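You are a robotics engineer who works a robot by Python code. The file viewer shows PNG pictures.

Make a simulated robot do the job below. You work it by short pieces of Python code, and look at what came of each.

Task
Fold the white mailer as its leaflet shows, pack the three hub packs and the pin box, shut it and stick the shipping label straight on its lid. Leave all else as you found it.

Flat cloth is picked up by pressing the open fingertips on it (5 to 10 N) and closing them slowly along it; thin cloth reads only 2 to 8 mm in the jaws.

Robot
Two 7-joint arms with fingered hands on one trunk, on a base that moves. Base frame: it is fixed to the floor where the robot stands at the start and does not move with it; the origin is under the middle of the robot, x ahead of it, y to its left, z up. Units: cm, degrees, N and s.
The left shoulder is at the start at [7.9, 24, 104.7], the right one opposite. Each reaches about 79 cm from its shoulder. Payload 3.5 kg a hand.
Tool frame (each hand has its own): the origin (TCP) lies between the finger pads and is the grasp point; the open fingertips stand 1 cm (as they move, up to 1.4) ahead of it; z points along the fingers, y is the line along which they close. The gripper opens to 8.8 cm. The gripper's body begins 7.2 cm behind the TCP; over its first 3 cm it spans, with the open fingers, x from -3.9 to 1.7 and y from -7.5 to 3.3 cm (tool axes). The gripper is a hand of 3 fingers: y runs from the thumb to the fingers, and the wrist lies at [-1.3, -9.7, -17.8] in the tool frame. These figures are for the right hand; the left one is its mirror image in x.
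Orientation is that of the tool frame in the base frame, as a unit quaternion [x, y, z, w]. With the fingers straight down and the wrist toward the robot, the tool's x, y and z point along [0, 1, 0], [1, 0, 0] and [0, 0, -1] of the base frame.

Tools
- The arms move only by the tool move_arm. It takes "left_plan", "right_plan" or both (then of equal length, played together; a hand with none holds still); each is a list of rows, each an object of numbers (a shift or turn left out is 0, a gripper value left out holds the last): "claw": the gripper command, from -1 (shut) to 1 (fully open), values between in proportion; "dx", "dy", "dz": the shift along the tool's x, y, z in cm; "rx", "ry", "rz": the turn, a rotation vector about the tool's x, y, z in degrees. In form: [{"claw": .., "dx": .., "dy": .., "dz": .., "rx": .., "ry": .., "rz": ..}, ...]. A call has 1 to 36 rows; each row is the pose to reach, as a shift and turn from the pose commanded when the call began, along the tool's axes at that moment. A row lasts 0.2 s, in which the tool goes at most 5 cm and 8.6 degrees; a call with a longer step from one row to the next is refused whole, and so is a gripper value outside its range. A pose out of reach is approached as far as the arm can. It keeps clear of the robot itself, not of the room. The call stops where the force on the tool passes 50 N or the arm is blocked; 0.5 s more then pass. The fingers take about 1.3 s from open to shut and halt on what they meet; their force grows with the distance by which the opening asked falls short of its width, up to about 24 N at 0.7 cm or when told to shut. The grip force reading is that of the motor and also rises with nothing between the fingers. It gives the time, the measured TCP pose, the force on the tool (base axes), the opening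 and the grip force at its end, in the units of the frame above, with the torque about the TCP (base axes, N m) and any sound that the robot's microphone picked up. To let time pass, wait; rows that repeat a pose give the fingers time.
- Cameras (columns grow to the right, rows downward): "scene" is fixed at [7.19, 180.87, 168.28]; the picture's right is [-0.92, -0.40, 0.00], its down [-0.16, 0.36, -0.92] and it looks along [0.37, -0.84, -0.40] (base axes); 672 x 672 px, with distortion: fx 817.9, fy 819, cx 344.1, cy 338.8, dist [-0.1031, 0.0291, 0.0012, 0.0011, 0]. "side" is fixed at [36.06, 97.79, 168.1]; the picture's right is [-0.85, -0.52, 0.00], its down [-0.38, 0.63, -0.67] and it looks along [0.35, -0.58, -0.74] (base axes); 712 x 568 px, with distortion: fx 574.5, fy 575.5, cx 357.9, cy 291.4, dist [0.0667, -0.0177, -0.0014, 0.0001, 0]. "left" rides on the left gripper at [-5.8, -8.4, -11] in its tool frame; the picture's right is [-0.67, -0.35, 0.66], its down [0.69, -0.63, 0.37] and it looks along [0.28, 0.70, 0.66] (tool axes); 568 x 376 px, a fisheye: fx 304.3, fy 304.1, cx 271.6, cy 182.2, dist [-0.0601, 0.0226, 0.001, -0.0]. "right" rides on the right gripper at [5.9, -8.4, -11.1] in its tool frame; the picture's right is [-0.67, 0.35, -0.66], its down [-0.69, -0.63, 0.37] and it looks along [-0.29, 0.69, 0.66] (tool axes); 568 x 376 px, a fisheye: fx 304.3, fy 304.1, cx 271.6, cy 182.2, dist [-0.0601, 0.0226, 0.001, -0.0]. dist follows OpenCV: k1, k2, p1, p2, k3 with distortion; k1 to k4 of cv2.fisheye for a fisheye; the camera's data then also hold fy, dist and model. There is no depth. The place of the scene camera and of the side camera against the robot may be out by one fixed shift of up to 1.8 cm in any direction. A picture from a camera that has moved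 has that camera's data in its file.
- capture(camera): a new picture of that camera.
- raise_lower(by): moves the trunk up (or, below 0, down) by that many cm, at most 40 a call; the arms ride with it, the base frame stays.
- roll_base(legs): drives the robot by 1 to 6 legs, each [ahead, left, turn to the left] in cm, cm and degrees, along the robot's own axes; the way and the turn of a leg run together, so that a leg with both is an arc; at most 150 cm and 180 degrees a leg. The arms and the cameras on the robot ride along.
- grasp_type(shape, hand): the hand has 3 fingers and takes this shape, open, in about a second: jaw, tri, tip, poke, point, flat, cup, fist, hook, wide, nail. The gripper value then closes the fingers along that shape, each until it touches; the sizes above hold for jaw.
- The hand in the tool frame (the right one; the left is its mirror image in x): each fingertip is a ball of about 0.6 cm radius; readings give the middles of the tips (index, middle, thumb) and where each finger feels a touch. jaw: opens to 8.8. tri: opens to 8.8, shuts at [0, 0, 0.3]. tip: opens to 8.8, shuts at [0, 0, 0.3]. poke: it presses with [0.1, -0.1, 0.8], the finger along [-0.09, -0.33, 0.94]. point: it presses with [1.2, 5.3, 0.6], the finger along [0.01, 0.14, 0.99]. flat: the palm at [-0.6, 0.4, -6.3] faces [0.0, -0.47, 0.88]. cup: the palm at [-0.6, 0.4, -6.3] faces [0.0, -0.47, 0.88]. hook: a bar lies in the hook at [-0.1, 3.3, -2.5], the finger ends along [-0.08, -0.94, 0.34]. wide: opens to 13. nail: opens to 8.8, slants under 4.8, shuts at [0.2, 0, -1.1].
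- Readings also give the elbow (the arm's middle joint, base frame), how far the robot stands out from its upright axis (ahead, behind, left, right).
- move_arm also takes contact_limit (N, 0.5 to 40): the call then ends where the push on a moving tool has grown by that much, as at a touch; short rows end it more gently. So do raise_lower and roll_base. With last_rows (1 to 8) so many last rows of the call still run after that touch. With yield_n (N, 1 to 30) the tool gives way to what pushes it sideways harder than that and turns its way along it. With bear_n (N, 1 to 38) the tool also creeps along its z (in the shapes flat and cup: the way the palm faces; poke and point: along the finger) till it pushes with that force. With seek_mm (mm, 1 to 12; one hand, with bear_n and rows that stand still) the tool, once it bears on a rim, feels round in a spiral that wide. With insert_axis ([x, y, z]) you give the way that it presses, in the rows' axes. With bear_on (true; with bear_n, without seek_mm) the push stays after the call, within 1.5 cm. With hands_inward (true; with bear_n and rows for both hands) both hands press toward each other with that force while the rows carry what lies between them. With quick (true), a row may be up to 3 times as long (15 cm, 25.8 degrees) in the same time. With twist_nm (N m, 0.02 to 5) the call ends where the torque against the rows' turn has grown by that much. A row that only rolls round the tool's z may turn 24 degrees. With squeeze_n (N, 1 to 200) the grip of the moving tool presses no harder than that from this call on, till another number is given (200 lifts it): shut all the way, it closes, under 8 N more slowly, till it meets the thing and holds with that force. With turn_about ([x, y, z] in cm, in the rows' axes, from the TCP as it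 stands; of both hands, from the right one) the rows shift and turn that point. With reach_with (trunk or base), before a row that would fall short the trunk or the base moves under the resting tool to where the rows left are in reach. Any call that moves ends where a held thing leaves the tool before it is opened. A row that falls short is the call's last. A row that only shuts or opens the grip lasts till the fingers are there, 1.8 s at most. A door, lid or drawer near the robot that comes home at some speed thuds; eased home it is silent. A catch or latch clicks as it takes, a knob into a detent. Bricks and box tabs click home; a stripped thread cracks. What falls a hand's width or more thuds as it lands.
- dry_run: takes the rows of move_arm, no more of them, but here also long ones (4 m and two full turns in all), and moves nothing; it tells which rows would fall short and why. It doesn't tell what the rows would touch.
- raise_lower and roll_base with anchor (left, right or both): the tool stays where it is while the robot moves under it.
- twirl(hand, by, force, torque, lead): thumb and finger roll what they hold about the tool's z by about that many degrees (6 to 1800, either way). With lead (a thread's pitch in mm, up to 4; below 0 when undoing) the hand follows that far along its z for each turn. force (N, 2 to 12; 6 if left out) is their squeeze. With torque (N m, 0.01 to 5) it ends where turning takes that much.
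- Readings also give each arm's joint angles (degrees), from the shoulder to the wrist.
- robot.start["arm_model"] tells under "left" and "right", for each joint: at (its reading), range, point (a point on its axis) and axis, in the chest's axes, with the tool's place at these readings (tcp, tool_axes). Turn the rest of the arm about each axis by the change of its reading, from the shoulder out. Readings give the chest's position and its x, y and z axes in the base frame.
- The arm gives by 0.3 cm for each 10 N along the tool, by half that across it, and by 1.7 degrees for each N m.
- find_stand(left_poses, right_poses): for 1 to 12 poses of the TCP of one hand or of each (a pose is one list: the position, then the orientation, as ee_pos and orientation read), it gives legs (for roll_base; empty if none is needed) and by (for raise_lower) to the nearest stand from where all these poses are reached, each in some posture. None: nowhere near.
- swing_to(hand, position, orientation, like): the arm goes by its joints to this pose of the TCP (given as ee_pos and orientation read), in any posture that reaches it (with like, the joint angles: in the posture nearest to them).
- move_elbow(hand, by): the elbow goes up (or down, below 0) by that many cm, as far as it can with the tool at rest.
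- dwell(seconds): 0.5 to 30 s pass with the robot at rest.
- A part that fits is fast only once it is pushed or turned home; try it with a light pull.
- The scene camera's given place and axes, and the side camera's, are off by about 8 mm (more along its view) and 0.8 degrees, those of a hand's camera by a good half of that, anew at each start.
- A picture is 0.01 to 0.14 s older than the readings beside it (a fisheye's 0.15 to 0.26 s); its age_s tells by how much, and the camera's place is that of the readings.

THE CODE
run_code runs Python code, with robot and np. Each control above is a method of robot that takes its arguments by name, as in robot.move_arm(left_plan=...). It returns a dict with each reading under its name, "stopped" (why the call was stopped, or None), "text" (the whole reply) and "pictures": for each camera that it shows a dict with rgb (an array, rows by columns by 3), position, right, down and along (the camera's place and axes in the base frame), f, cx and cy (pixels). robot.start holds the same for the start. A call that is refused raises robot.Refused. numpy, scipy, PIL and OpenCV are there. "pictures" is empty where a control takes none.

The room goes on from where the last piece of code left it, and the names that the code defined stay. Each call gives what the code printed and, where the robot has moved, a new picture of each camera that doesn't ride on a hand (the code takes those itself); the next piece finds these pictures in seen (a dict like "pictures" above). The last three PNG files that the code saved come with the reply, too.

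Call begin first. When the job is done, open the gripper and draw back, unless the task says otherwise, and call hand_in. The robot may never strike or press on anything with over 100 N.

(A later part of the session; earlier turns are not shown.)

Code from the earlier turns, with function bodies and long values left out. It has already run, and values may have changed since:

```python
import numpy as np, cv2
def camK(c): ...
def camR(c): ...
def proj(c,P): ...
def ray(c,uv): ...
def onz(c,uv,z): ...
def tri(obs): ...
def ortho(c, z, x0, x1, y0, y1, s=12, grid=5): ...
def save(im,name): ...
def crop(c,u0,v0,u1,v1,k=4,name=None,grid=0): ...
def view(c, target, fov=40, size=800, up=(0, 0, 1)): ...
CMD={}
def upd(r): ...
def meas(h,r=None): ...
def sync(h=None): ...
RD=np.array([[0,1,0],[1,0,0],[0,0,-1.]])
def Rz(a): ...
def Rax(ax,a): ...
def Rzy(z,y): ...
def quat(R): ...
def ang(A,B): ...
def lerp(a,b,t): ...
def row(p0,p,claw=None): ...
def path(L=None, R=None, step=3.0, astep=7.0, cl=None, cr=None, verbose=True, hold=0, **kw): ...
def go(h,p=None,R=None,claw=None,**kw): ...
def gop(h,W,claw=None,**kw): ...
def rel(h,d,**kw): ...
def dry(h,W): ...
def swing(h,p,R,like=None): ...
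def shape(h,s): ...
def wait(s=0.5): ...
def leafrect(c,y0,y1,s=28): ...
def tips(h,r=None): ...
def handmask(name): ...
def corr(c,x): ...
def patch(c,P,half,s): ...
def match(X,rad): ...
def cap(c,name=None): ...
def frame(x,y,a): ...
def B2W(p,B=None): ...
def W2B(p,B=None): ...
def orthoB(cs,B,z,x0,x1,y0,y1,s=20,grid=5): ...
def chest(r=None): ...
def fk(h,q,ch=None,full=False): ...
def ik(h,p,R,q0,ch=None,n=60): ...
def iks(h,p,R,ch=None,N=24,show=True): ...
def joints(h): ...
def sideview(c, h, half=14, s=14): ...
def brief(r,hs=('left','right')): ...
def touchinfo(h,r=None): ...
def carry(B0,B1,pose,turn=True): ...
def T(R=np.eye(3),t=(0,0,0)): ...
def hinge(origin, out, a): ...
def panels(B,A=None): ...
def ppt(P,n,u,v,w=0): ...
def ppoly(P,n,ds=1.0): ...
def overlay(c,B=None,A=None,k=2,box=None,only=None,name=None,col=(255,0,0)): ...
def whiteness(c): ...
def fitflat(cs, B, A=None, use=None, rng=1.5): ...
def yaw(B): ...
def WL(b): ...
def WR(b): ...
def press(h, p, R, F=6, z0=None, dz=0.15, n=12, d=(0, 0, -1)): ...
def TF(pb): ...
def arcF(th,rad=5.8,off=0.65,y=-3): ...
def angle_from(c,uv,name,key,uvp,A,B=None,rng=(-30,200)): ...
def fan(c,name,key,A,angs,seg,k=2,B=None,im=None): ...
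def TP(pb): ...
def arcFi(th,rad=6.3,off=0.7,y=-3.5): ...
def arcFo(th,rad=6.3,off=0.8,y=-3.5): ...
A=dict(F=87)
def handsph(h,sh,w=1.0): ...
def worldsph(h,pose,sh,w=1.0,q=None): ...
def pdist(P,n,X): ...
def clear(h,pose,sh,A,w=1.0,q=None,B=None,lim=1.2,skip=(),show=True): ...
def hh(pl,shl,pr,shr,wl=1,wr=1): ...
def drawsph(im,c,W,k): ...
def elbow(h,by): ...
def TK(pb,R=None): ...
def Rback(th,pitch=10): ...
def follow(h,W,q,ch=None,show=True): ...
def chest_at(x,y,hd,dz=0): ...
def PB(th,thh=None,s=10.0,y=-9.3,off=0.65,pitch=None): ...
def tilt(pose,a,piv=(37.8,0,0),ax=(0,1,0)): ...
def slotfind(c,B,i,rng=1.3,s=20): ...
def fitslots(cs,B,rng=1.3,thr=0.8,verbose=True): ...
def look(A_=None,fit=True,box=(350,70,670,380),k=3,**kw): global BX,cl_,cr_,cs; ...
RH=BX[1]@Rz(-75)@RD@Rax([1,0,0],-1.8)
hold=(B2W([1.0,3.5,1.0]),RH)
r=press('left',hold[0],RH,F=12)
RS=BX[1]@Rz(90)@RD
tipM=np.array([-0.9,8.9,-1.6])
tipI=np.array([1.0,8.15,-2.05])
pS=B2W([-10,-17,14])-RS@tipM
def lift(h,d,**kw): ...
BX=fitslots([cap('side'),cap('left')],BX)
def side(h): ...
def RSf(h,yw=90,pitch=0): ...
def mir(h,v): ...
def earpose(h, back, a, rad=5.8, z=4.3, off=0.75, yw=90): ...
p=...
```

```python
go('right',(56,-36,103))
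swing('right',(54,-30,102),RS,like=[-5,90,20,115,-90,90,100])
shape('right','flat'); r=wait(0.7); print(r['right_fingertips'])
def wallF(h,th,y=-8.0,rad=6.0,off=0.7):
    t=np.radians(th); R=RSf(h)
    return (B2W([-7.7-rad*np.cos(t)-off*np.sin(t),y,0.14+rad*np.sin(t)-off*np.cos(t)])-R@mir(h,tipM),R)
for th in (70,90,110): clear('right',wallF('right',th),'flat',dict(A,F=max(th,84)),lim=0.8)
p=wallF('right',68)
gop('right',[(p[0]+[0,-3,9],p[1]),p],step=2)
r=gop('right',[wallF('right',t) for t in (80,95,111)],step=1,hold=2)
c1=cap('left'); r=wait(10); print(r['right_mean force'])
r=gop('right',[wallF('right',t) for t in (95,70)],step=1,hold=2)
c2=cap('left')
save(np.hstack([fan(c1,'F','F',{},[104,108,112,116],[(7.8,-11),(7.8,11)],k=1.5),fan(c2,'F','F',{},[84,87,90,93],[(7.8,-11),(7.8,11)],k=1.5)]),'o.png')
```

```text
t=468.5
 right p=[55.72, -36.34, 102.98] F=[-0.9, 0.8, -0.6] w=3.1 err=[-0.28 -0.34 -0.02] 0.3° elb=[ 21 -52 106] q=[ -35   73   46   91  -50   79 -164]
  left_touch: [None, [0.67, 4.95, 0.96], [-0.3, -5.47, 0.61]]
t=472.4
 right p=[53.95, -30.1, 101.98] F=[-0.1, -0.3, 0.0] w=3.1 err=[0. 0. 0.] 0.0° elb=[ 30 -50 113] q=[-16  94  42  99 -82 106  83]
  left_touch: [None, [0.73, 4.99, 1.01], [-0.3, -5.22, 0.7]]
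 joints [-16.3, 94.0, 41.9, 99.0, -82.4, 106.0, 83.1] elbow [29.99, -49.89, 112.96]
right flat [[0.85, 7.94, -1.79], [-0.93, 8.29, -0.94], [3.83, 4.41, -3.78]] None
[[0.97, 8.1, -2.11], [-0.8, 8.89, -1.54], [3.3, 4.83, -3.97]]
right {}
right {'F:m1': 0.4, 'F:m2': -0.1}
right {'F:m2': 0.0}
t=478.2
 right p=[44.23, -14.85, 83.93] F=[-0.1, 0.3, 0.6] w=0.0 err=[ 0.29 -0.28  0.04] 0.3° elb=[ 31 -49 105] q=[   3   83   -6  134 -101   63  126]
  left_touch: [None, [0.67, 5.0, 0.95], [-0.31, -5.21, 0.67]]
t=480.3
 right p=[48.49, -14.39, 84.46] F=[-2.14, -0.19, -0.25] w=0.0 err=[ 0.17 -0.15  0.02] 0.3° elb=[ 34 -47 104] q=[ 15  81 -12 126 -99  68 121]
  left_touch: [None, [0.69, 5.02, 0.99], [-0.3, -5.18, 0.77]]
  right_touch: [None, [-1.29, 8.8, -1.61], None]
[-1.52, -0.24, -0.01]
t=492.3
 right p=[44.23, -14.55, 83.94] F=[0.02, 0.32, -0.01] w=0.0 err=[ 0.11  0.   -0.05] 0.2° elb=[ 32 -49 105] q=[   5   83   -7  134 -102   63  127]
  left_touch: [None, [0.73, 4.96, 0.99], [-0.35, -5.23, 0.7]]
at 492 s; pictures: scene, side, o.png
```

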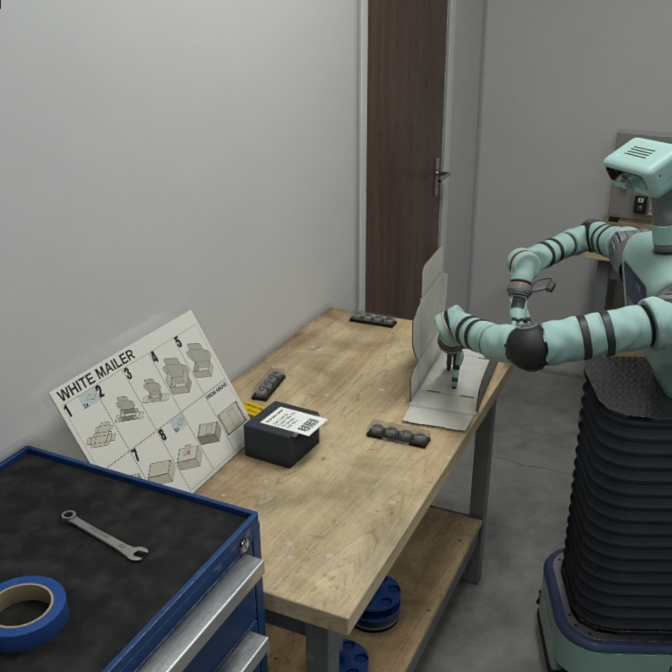

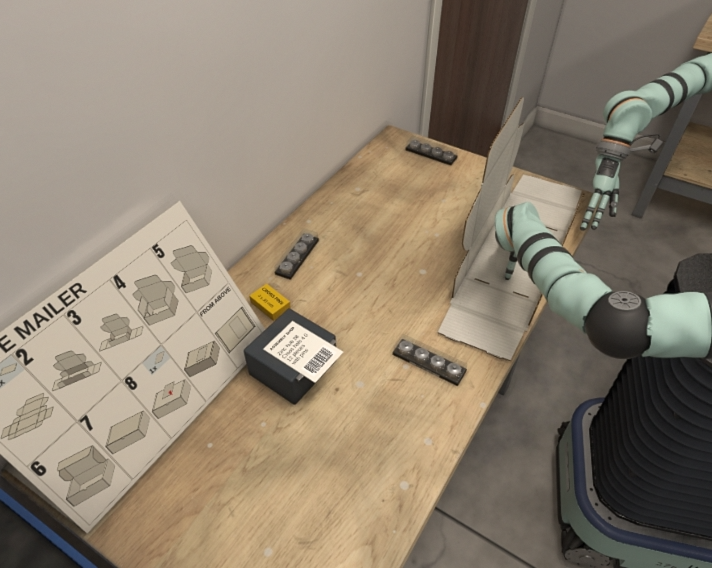

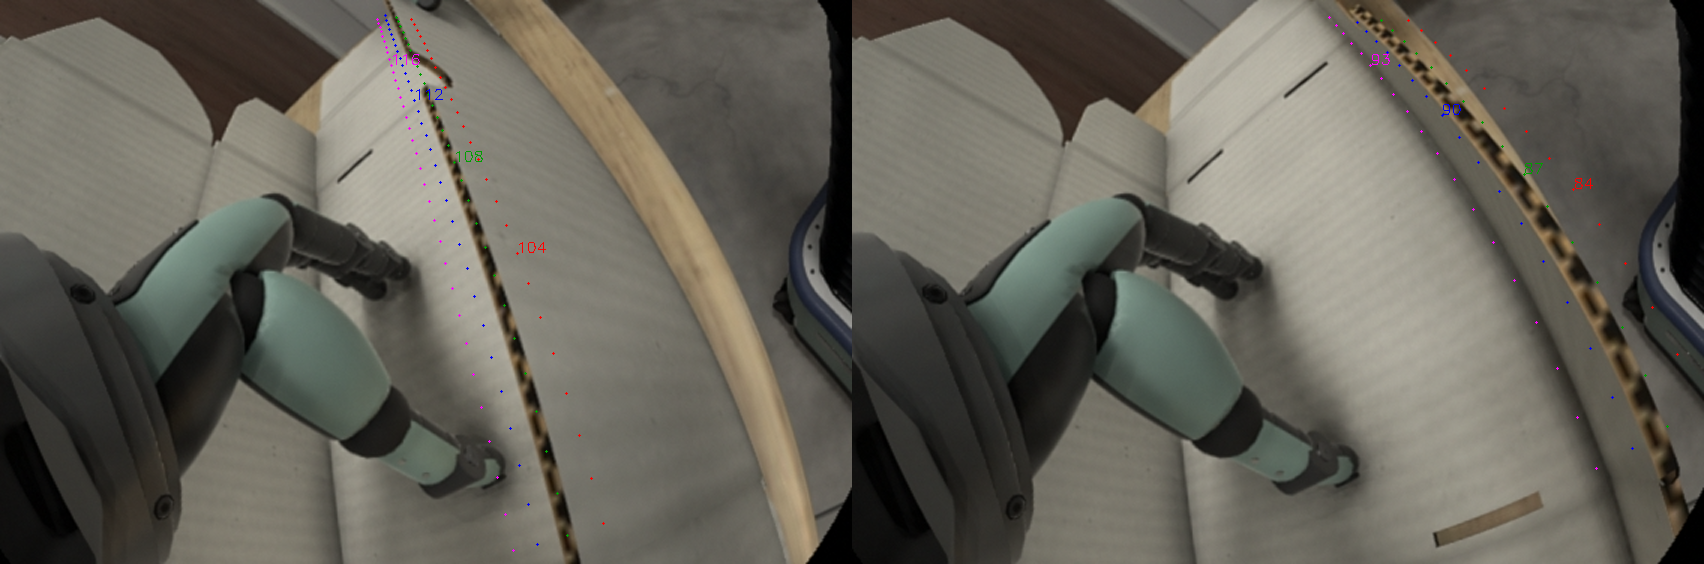

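```python
A['F']=88
def ear(h,back,amax=120,hold=8,first=True,z=4.0):
    if first:
        p=earpose(h,back,-14,z=z); gop(h,[p],step=2,verbose=False)
        seq=np.arange(0,amax,12)
    else: seq=np.arange(72,amax,12)
    r=gop(h,[earpose(h,back,a,z=z) for a in list(seq)+[amax]],step=1.2,hold=2)
    o='left' if h=='right' else 'right'
    c1=cap(o); r=wait(hold); print(r[h+'_mean force'])
    r=gop(h,[earpose(h,back,a,z=z) for a in (105,90,75,60)],step=1.5,hold=2,verbose=False)
    c2=cap(o); c3=cap(h); n=('K' if back else 'F')+h[0].upper(); seg=[(0,0),(7.3,0)]
    return c1,c2,c3,n
def earfan(c,n,angs,k=2):
    sg={'FL':1,'FR':-1,'KL':-1,'KR':1}[n]
    return fan(c,n,n,A,angs,[(0,sg*7.6),(4.8,sg*7.3)],k=k,im=fan(c,n,n,A,angs,[(7.3,sg*0.7),(7.3,sg*6)],k=k))
p=earpose('right',0,-14); gop('right',[(p[0]+BX[1]@[-0.6,0,1],p[1])],step=2,verbose=False)
c1,c2,c3,n=ear('right',0)
save(np.hstack([earfan(c1,n,[105,115,125]),earfan(c2,n,[70,80,90,100])]),'o.png'); save(earfan(c3,n,[70,80,90,100]),'o2.png')
```

```text
t=501.7
 right p=[52.39, -15.54, 82.43] F=[0.88, -0.84, 0.48] w=8.07 err=[-0.08 -0.08 -0.02] 0.1° elb=[ 35 -46 103] q=[ 20  78 -17 116 -98  70 113]
  left_touch: [None, [0.76, 5.06, 1.01], [-0.34, -5.18, 0.71]]
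  right_touch: [[1.36, 8.6, -1.86], None, None]
[0.29, -0.49, -0.03]
at 512 s; pictures: scene, side, o2.png
```

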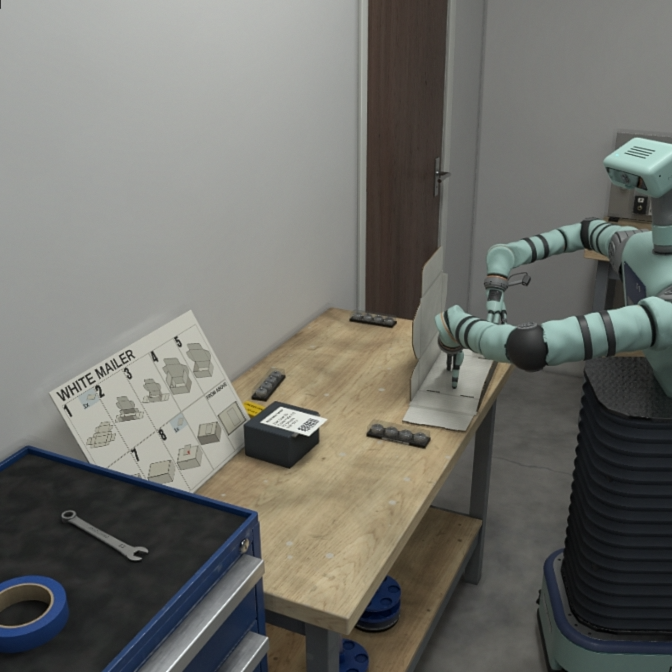

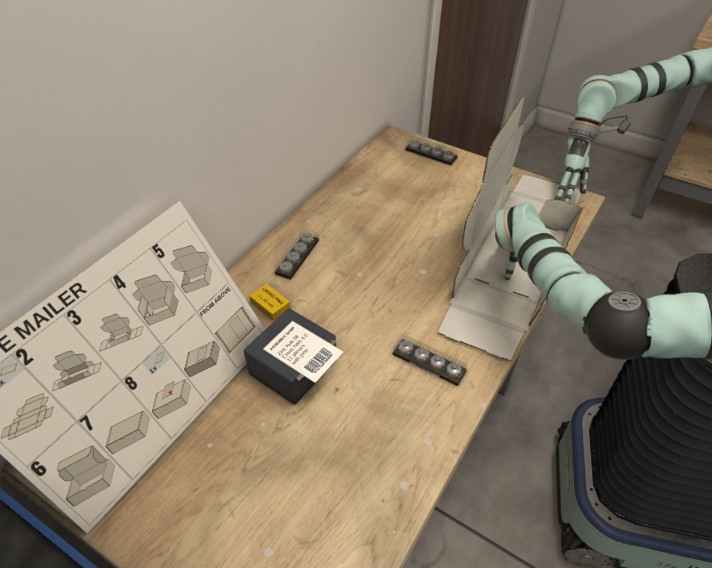

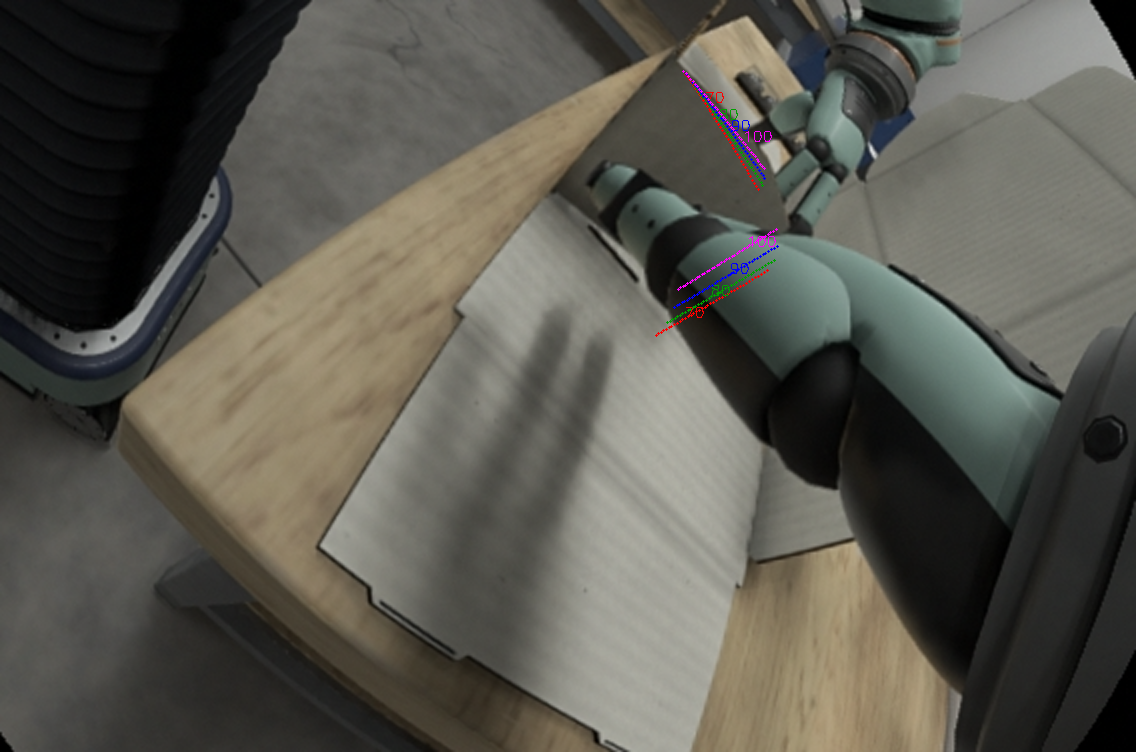

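```python
cs=cap('side')
a=earfan(c1,n,[105,115,125,135],k=3)[0:450,500:1200]; b=earfan(c2,n,[80,90,100,110],k=3)[0:450,500:1200]; c=earfan(cs,n,[80,90,100,110],k=7)[170*7:170*7+450,510*7:510*7+700]
save(np.vstack([np.hstack([a,b]),np.hstack([c,c*0])]),'o.png')
```

```text
at 514 s; pictures: o.png
```

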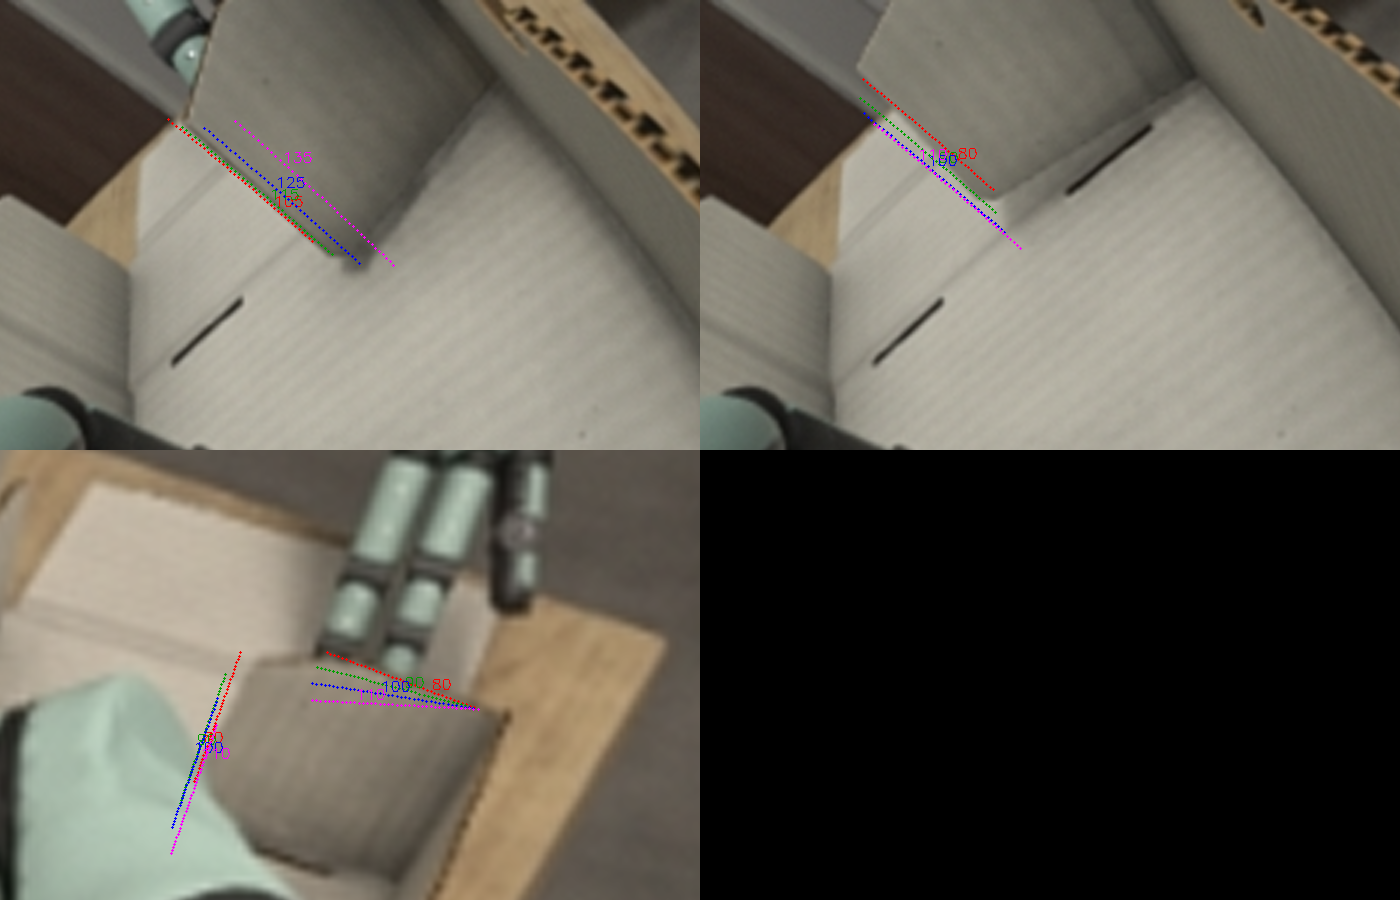

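```python
A['FR']=85
save(fan(c2,'F','F',A,[78,81,84,87],[(7.8,-11),(7.8,11)],k=2),'o.png')
overlay(c3,A=dict(A,F=82),k=2,name='o2.png',only=['F','FR','SR','RR','IR','KR']);
```

```text
at 514 s; pictures: o.png, o2.png
```

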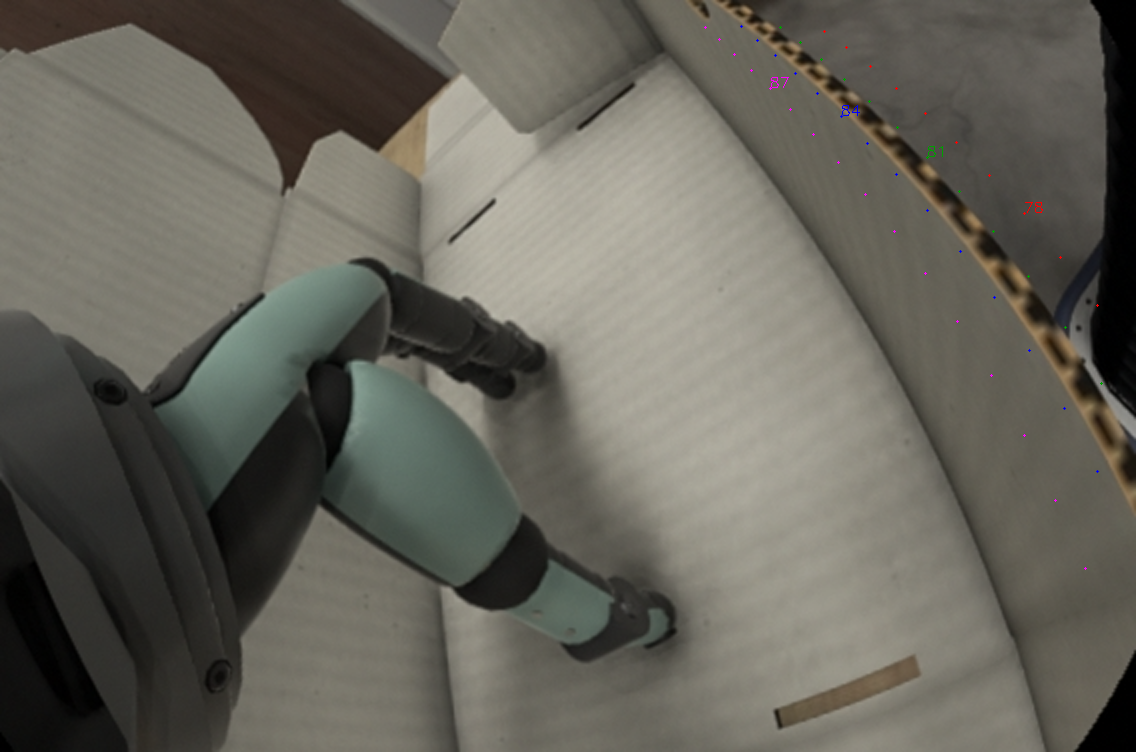

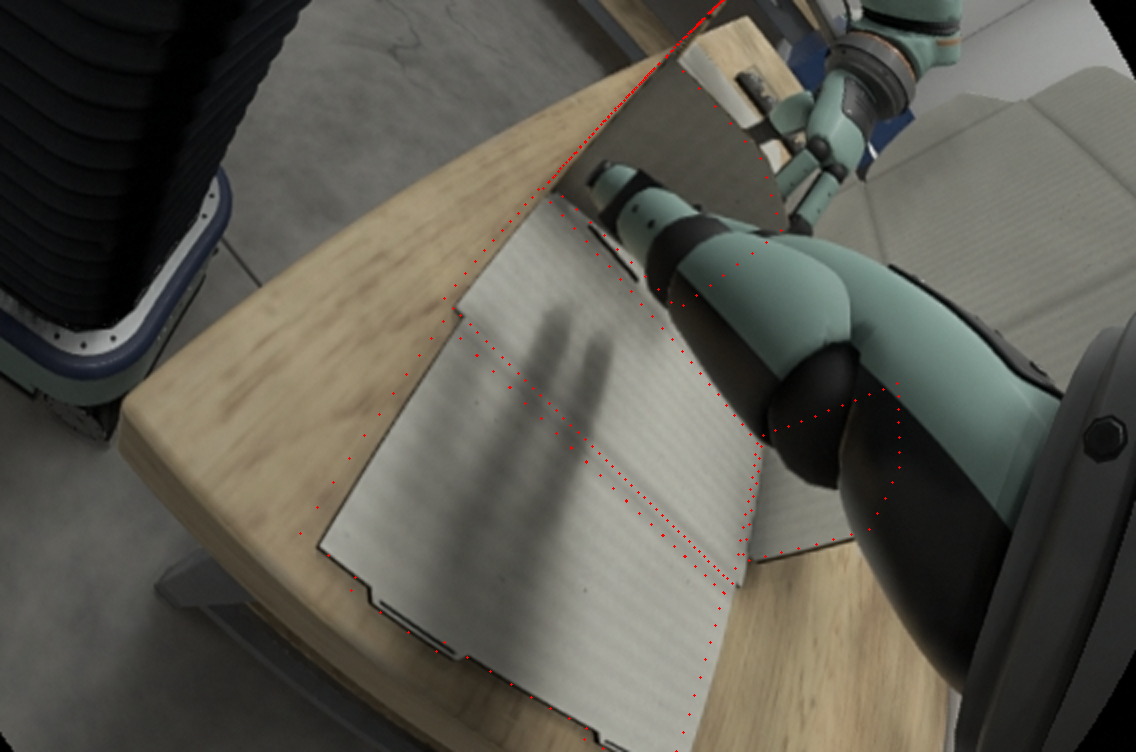

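```python
A['F']=82
def tipAt(h,pb,R=None):
    R=RSf(h) if R is None else R
    return (B2W(pb)-R@mir(h,tipM),R)
p=earpose('right',1,-14,z=2.2)
W=[tipAt('right',[-2,-20.8,3.5]),tipAt('right',[11.5,-20.8,2.5]),p]
for w in W: clear('right',w,'flat',A)
gop('right',W,step=2)
c1,c2,c3,n=ear('right',1,z=2.2,amax=120)
A['KR']=85; look()
```

```text
right {}
right {}
right {'KR:t2': 0.9}
t=518.8
 right p=[67.03, -20.88, 80.06] F=[1.0, -0.1, -0.6] w=0.0 err=[ 0.21  0.21 -0.14] 0.3° elb=[ 42 -41 101] q=[ 43  68 -29  73 -97  88  80]
  left_touch: [None, [0.69, 4.99, 1.0], [-0.32, -5.26, 0.65]]
t=523.4
 right p=[58.17, -15.39, 80.2] F=[-0.43, -1.45, -0.38] w=8.05 err=[0.13 0.03 0.  ] 0.2° elb=[ 38 -44 101] q=[  30   72  -24  101 -100   76  104]
  left_touch: [None, [0.68, 5.06, 0.99], [-0.38, -5.13, 0.59]]
  right_touch: [None, [-1.13, 9.53, -1.77], None]
[-0.41, -0.82, -0.11]
slots [54.2   2.95] 4.64 ['s0', 's1', 'l1', 'l2', 'l3', 'r3'] maxres 0.19
at 533 s; pictures: scene, side, o2.png, o.png
```

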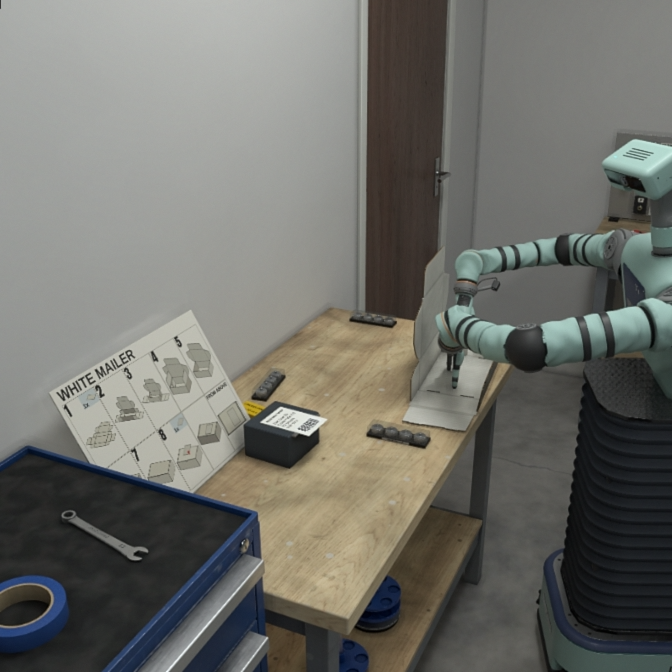

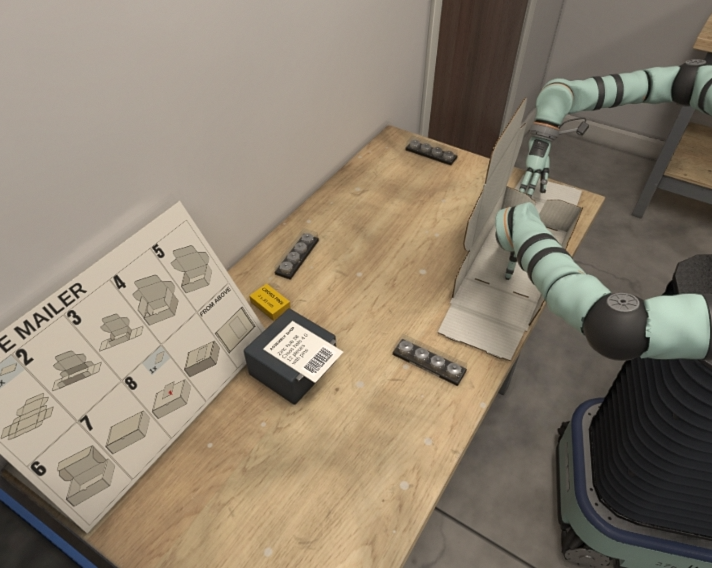

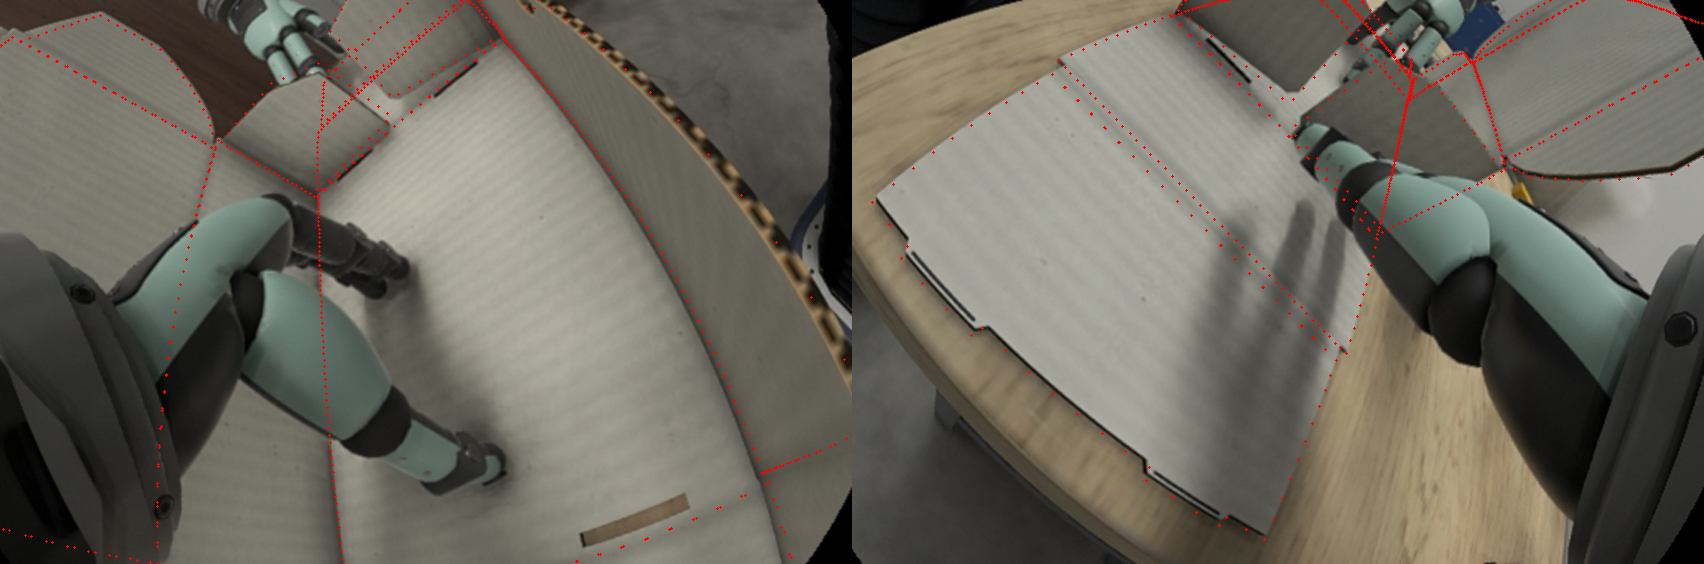

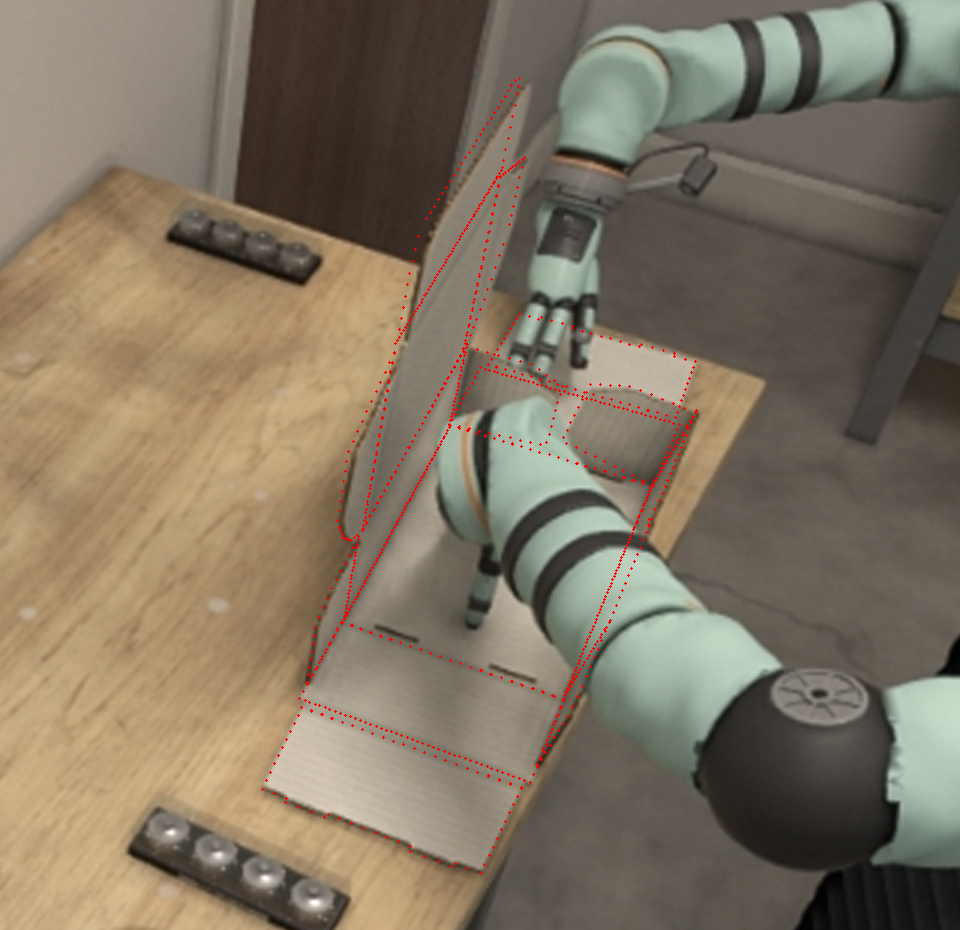

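```python
A.update(K=90.5,KR=87); BX=frame(54.17,3.03,4.5)
lift('left',[0,0,11])
pL=tipAt('left',[-4,21,13])
gop('left',[(B2W([-2,14,14]),BX[1]@Rz(-85)@RD),pL],step=2.5)
lift('right',BX[1]@[-3,-3,11])
r=upd(robot.roll_base(legs=[[0,0.6,-15.5]],anchor='both')); sync(); brief(r); print(r['robot x, y, heading'])
shape('left','flat'); shape('right','jaw')
def holdpose(h,x=1.0,y=3.5,yw=75): return (B2W([x,side(h)*y,1.0]),BX[1]@Rz(-side(h)*yw)@RD@Rax([1,0,0],-1.8))
hp=holdpose('right',y=1.5)
clear('right',hp,'jaw',A,w=.95,skip=('B','table'),lim=2)
follow('right',[(hp[0]+[0,0,12],hp[1]),hp],joints('right'))
follow('left',[earpose('left',0,-10),earpose('left',0,60),earpose('left',0,120),earpose('left',1,120),earpose('left',1,60),earpose('left',1,-14)],joints('left'));
```

```text
t=540.2
 left p=[46.89, 32.51, 91.64] F=[0.5, 0.2, 0.2] w=8.09 err=[-0.05  0.06  0.19] 0.4° elb=[ 20  50 111] q=[ 83  65 -66  88 149 -87 -44]
t=544.9
 left p=[47.23, 32.41, 91.6] F=[0.3, -0.2, -0.6] w=8.09 err=[0. 0. 0.] 0.0° elb=[ 20  52 114] q=[ 69  92 -61 104 153 -77 -50]
 right p=[57.27, -22.92, 91.1] F=[0.6, 0.2, -0.2] w=8.05 err=[0. 0. 0.] 0.0° elb=[ 34 -47 104] q=[  58   67  -33   92 -101   98   92]
[4.06, -1.39, 4.1]
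left flat [[-0.9, 7.68, -1.45], [0.89, 8.81, -1.39], [-4.34, 4.14, -3.65]] None
right jaw [[0.5, 5.12, 0.12], [-0.87, 5.27, 0.3], [0.76, -4.4, 0.31]] None
right {}
   [  74.   40.  -45.   99. -123.   84.  146.] err 0.0 mg 26 elb [ 43. -33. 102.]
   [  63.   36.  -50.   94. -127.   72.  143.] err 0.0 mg 29 elb [ 40. -33.  96.]
   [ 53.  89. -59. 117. 135. -58. -50.] err 0.0 mg 27 elb [ 19.  52. 110.]
   [ 56.  76. -54. 103. 133. -69. -43.] err 0.0 mg 31 elb [ 24.  50. 106.]
   [ 58.  67. -53. 103. 125. -70. -33.] err 0.0 mg 39 elb [ 27.  48. 104.]
   [ 60.  58. -48.  88. 127. -81. -36.] err 0.0 mg 37 elb [ 30.  45. 101.]
   [ 57.  57. -41.  80. 130. -89. -40.] err 0.0 mg 34 elb [ 30.  45. 100.]
   [  66.   44.  -33.   51.  128. -104.  -47.] err 0.0 mg 36 elb [ 35.  39. 100.]
at 547 s; pictures: scene, side
```

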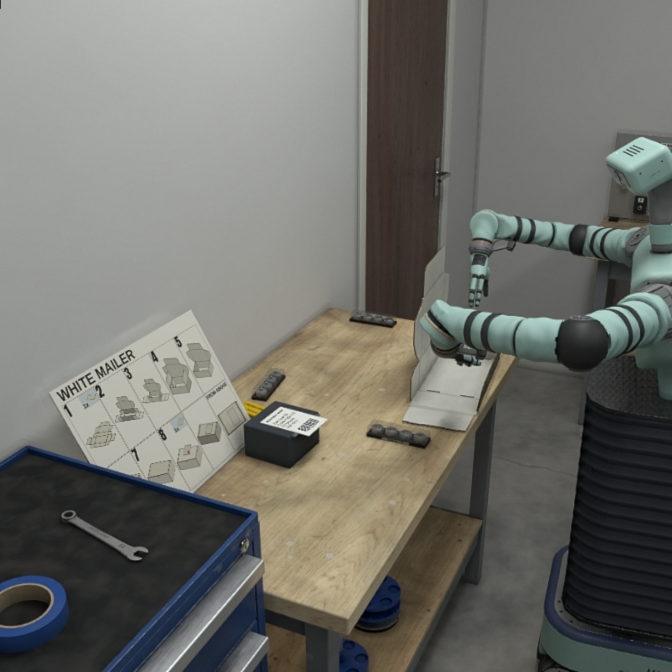

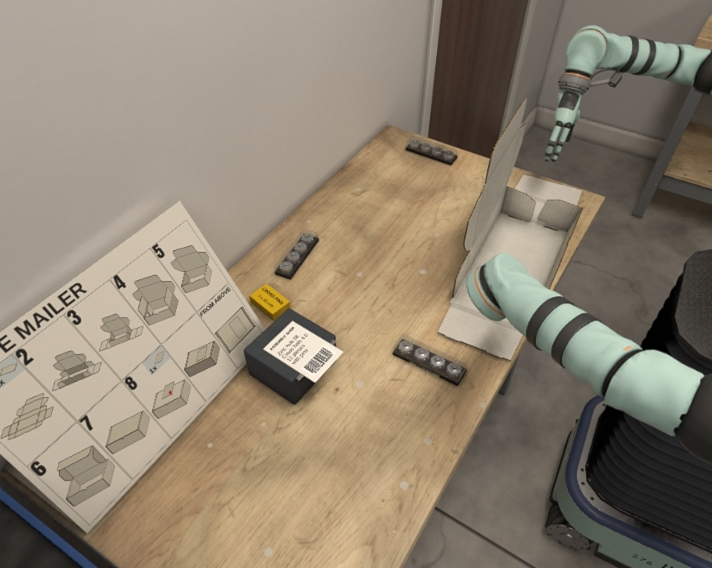

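```python
def dohold(h,hp,F=12,up=11):
    gop(h,[(hp[0]+[0,0,up],hp[1])],claw=0.9,verbose=False); go(h,hp[0]+[0,0,1.2],hp[1],step=2,verbose=False)
    r=press(h,hp[0],hp[1],F=F); print(W2B(tips(h)).round(1).tolist()); return r
dohold('right',hp)
BX=fitslots([cap('side'),cap('right'),cap('left')],BX)
p=earpose('left',0,-16,z=2.2); clear('left',p,'flat',A)
gop('left',[(p[0]+[0,0,9],p[1]),p],step=2)
c1,c2,c3,n=ear('left',0,z=2.2,amax=120)
A['FL']=85; look()
```

```text
t=556.0
 right p=[55.37, 1.58, 81.1] F=[-2.04, -0.73, 12.81] w=7.65 err=[ 0.09 -0.03  0.5 ] 0.3° elb=[ 40 -33  95] q=[  61   35  -47   94 -130   75  140]
  right_touch: [None, [-0.83, 5.01, 0.88], [0.33, -5.35, 0.73]]
[[1.9, 3.2, 0.9], [3.3, 2.9, 0.9], [-0.2, -6.1, 0.8]]
slots [54.22  3.03] 4.5 ['r0', 'r1', 'l0', 'l1'] maxres 0.05
left {'FL:m1': 0.9, 'FL:m2': 0.9}
t=559.2
 left p=[41.22, 27.9, 80.77] F=[0.1, -0.1, 0.1] w=0.0 err=[-0.09  0.01  0.12] 0.1° elb=[ 20  52 110] q=[ 54  89 -64 117 132 -53 -52]
  right_touch: [None, [-0.81, 5.0, 0.88], [0.34, -5.24, 0.62]]
t=564.3
 left p=[49.74, 21.0, 80.8] F=[-0.02, 1.34, 0.36] w=0.0 err=[ 0.01 -0.17  0.15] 0.2° elb=[ 28  48 107] q=[ 68  70 -70 103 128 -58 -41]
  left_touch: [[-1.32, 8.5, -1.74], None, None]
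  right_touch: [None, [-0.72, 5.04, 0.89], [0.26, -5.25, 0.71]]
[0.34, 0.85, 0.1]
slots [54.25  2.95] 4.34 ['s0', 's3', 'r0', 'r1'] maxres 0.11
at 575 s; pictures: scene, side, o2.png, o.png
```

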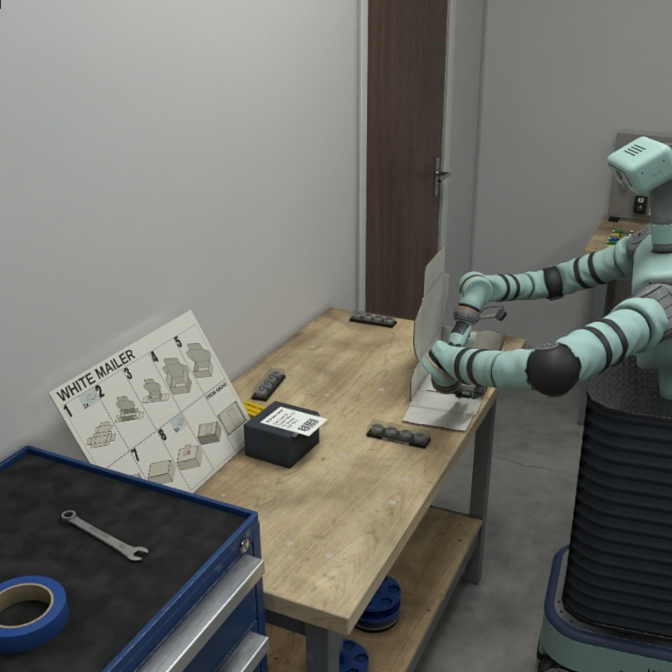

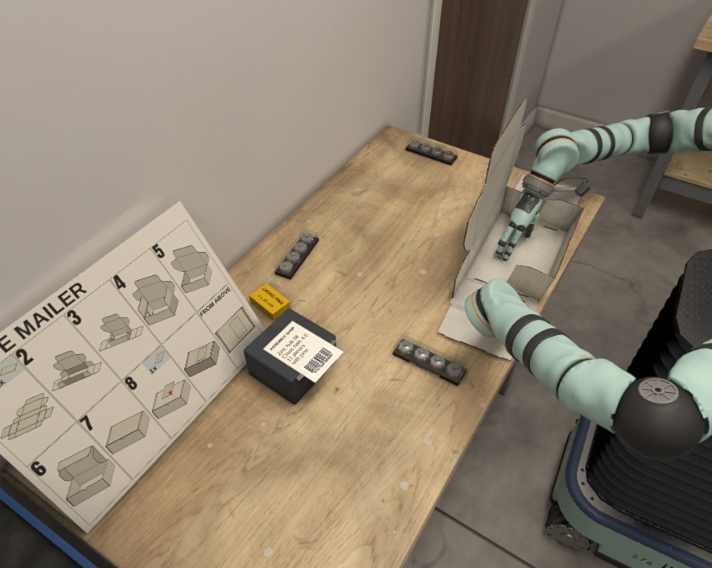

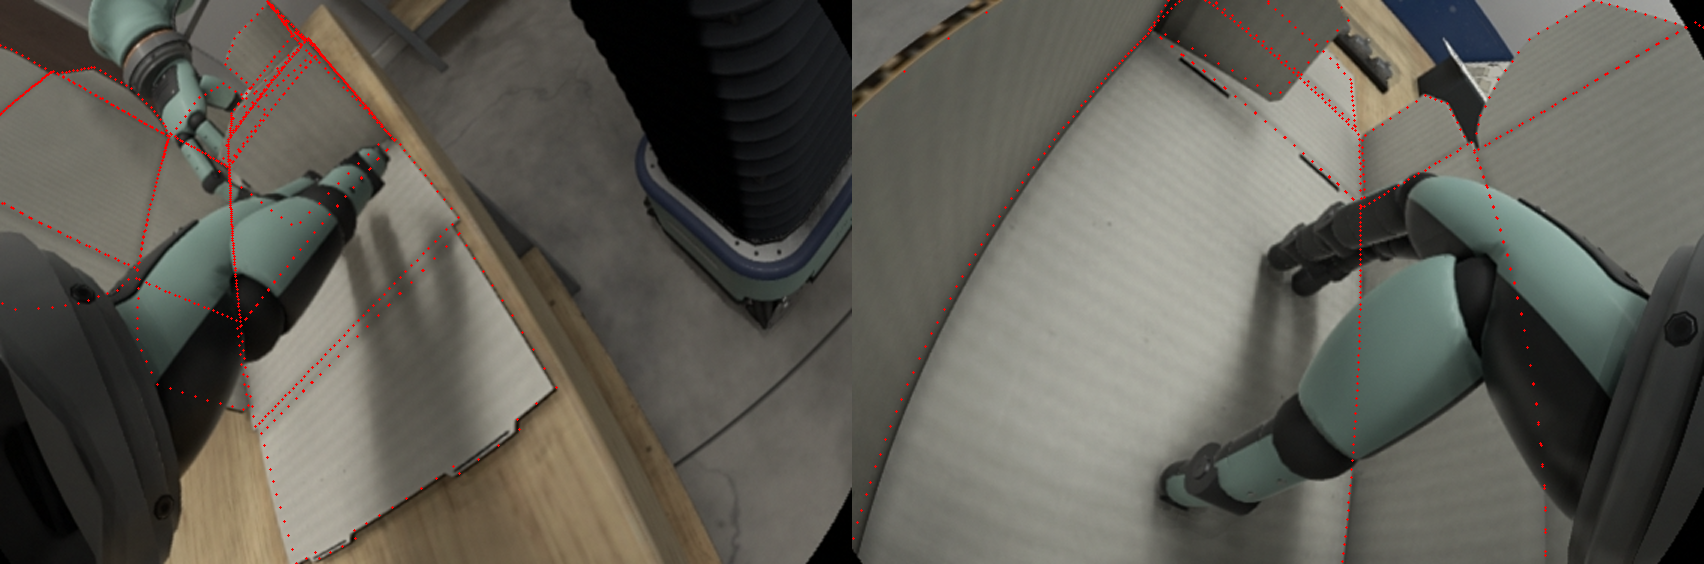

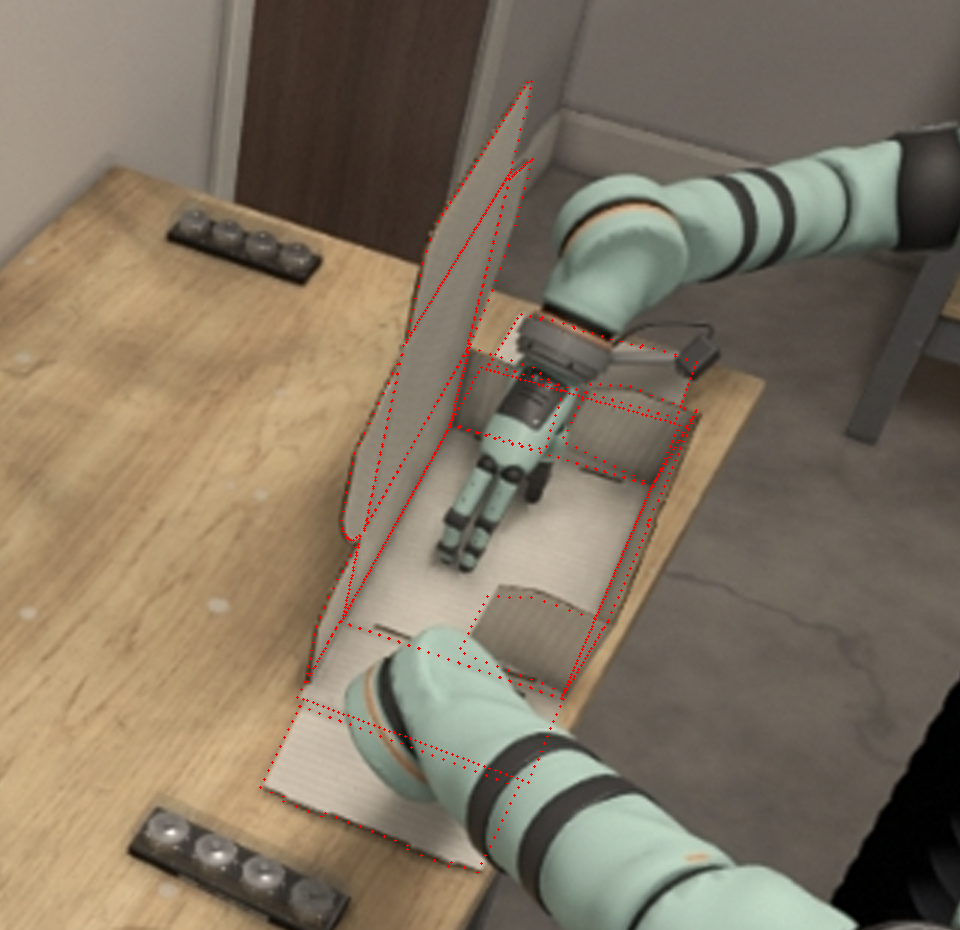

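```python
A.update(FL=87,F=80)
p=earpose('left',1,-14,z=2.2)
W=[tipAt('left',[-2,20.8,3.5]),tipAt('left',[11.5,20.8,2.5]),p]
for w in W: clear('left',w,'flat',A)
gop('left',W,step=2)
c1,c2,c3,n=ear('left',1,z=2.2,amax=119)
A['KL']=85; 
gop('left',[tipAt('left',[0,24,6])],verbose=False)
look()
```

```text
left {}
left {}
left {'KL:t2': 0.9}
t=580.2
 left p=[63.01, 28.54, 80.24] F=[-0.6, 0.0, 0.0] w=8.04 err=[-0.14 -0.27  0.04] 0.3° elb=[ 35  41 104] q=[ 73  51 -61  52 144 -87 -58]
  right_touch: [None, [-0.81, 4.96, 0.97], [0.27, -5.12, 0.65]]
t=584.8
 left p=[55.07, 22.13, 80.31] F=[-0.25, 0.95, -0.31] w=8.04 err=[-0.24  0.15  0.11] 0.2° elb=[ 31  46 104] q=[ 66  62 -61  88 130 -70 -43]
  left_touch: [None, [1.2, 9.57, -1.73], None]
  right_touch: [None, [-0.79, 5.01, 0.92], [0.27, -5.16, 0.74]]
[-0.49, 0.63, 0.16]
slots [54.25  3.04] 4.23 ['s3', 'l1', 'r0', 'r1'] maxres 0.13
at 596 s; pictures: scene, side, o2.png, o.png
```

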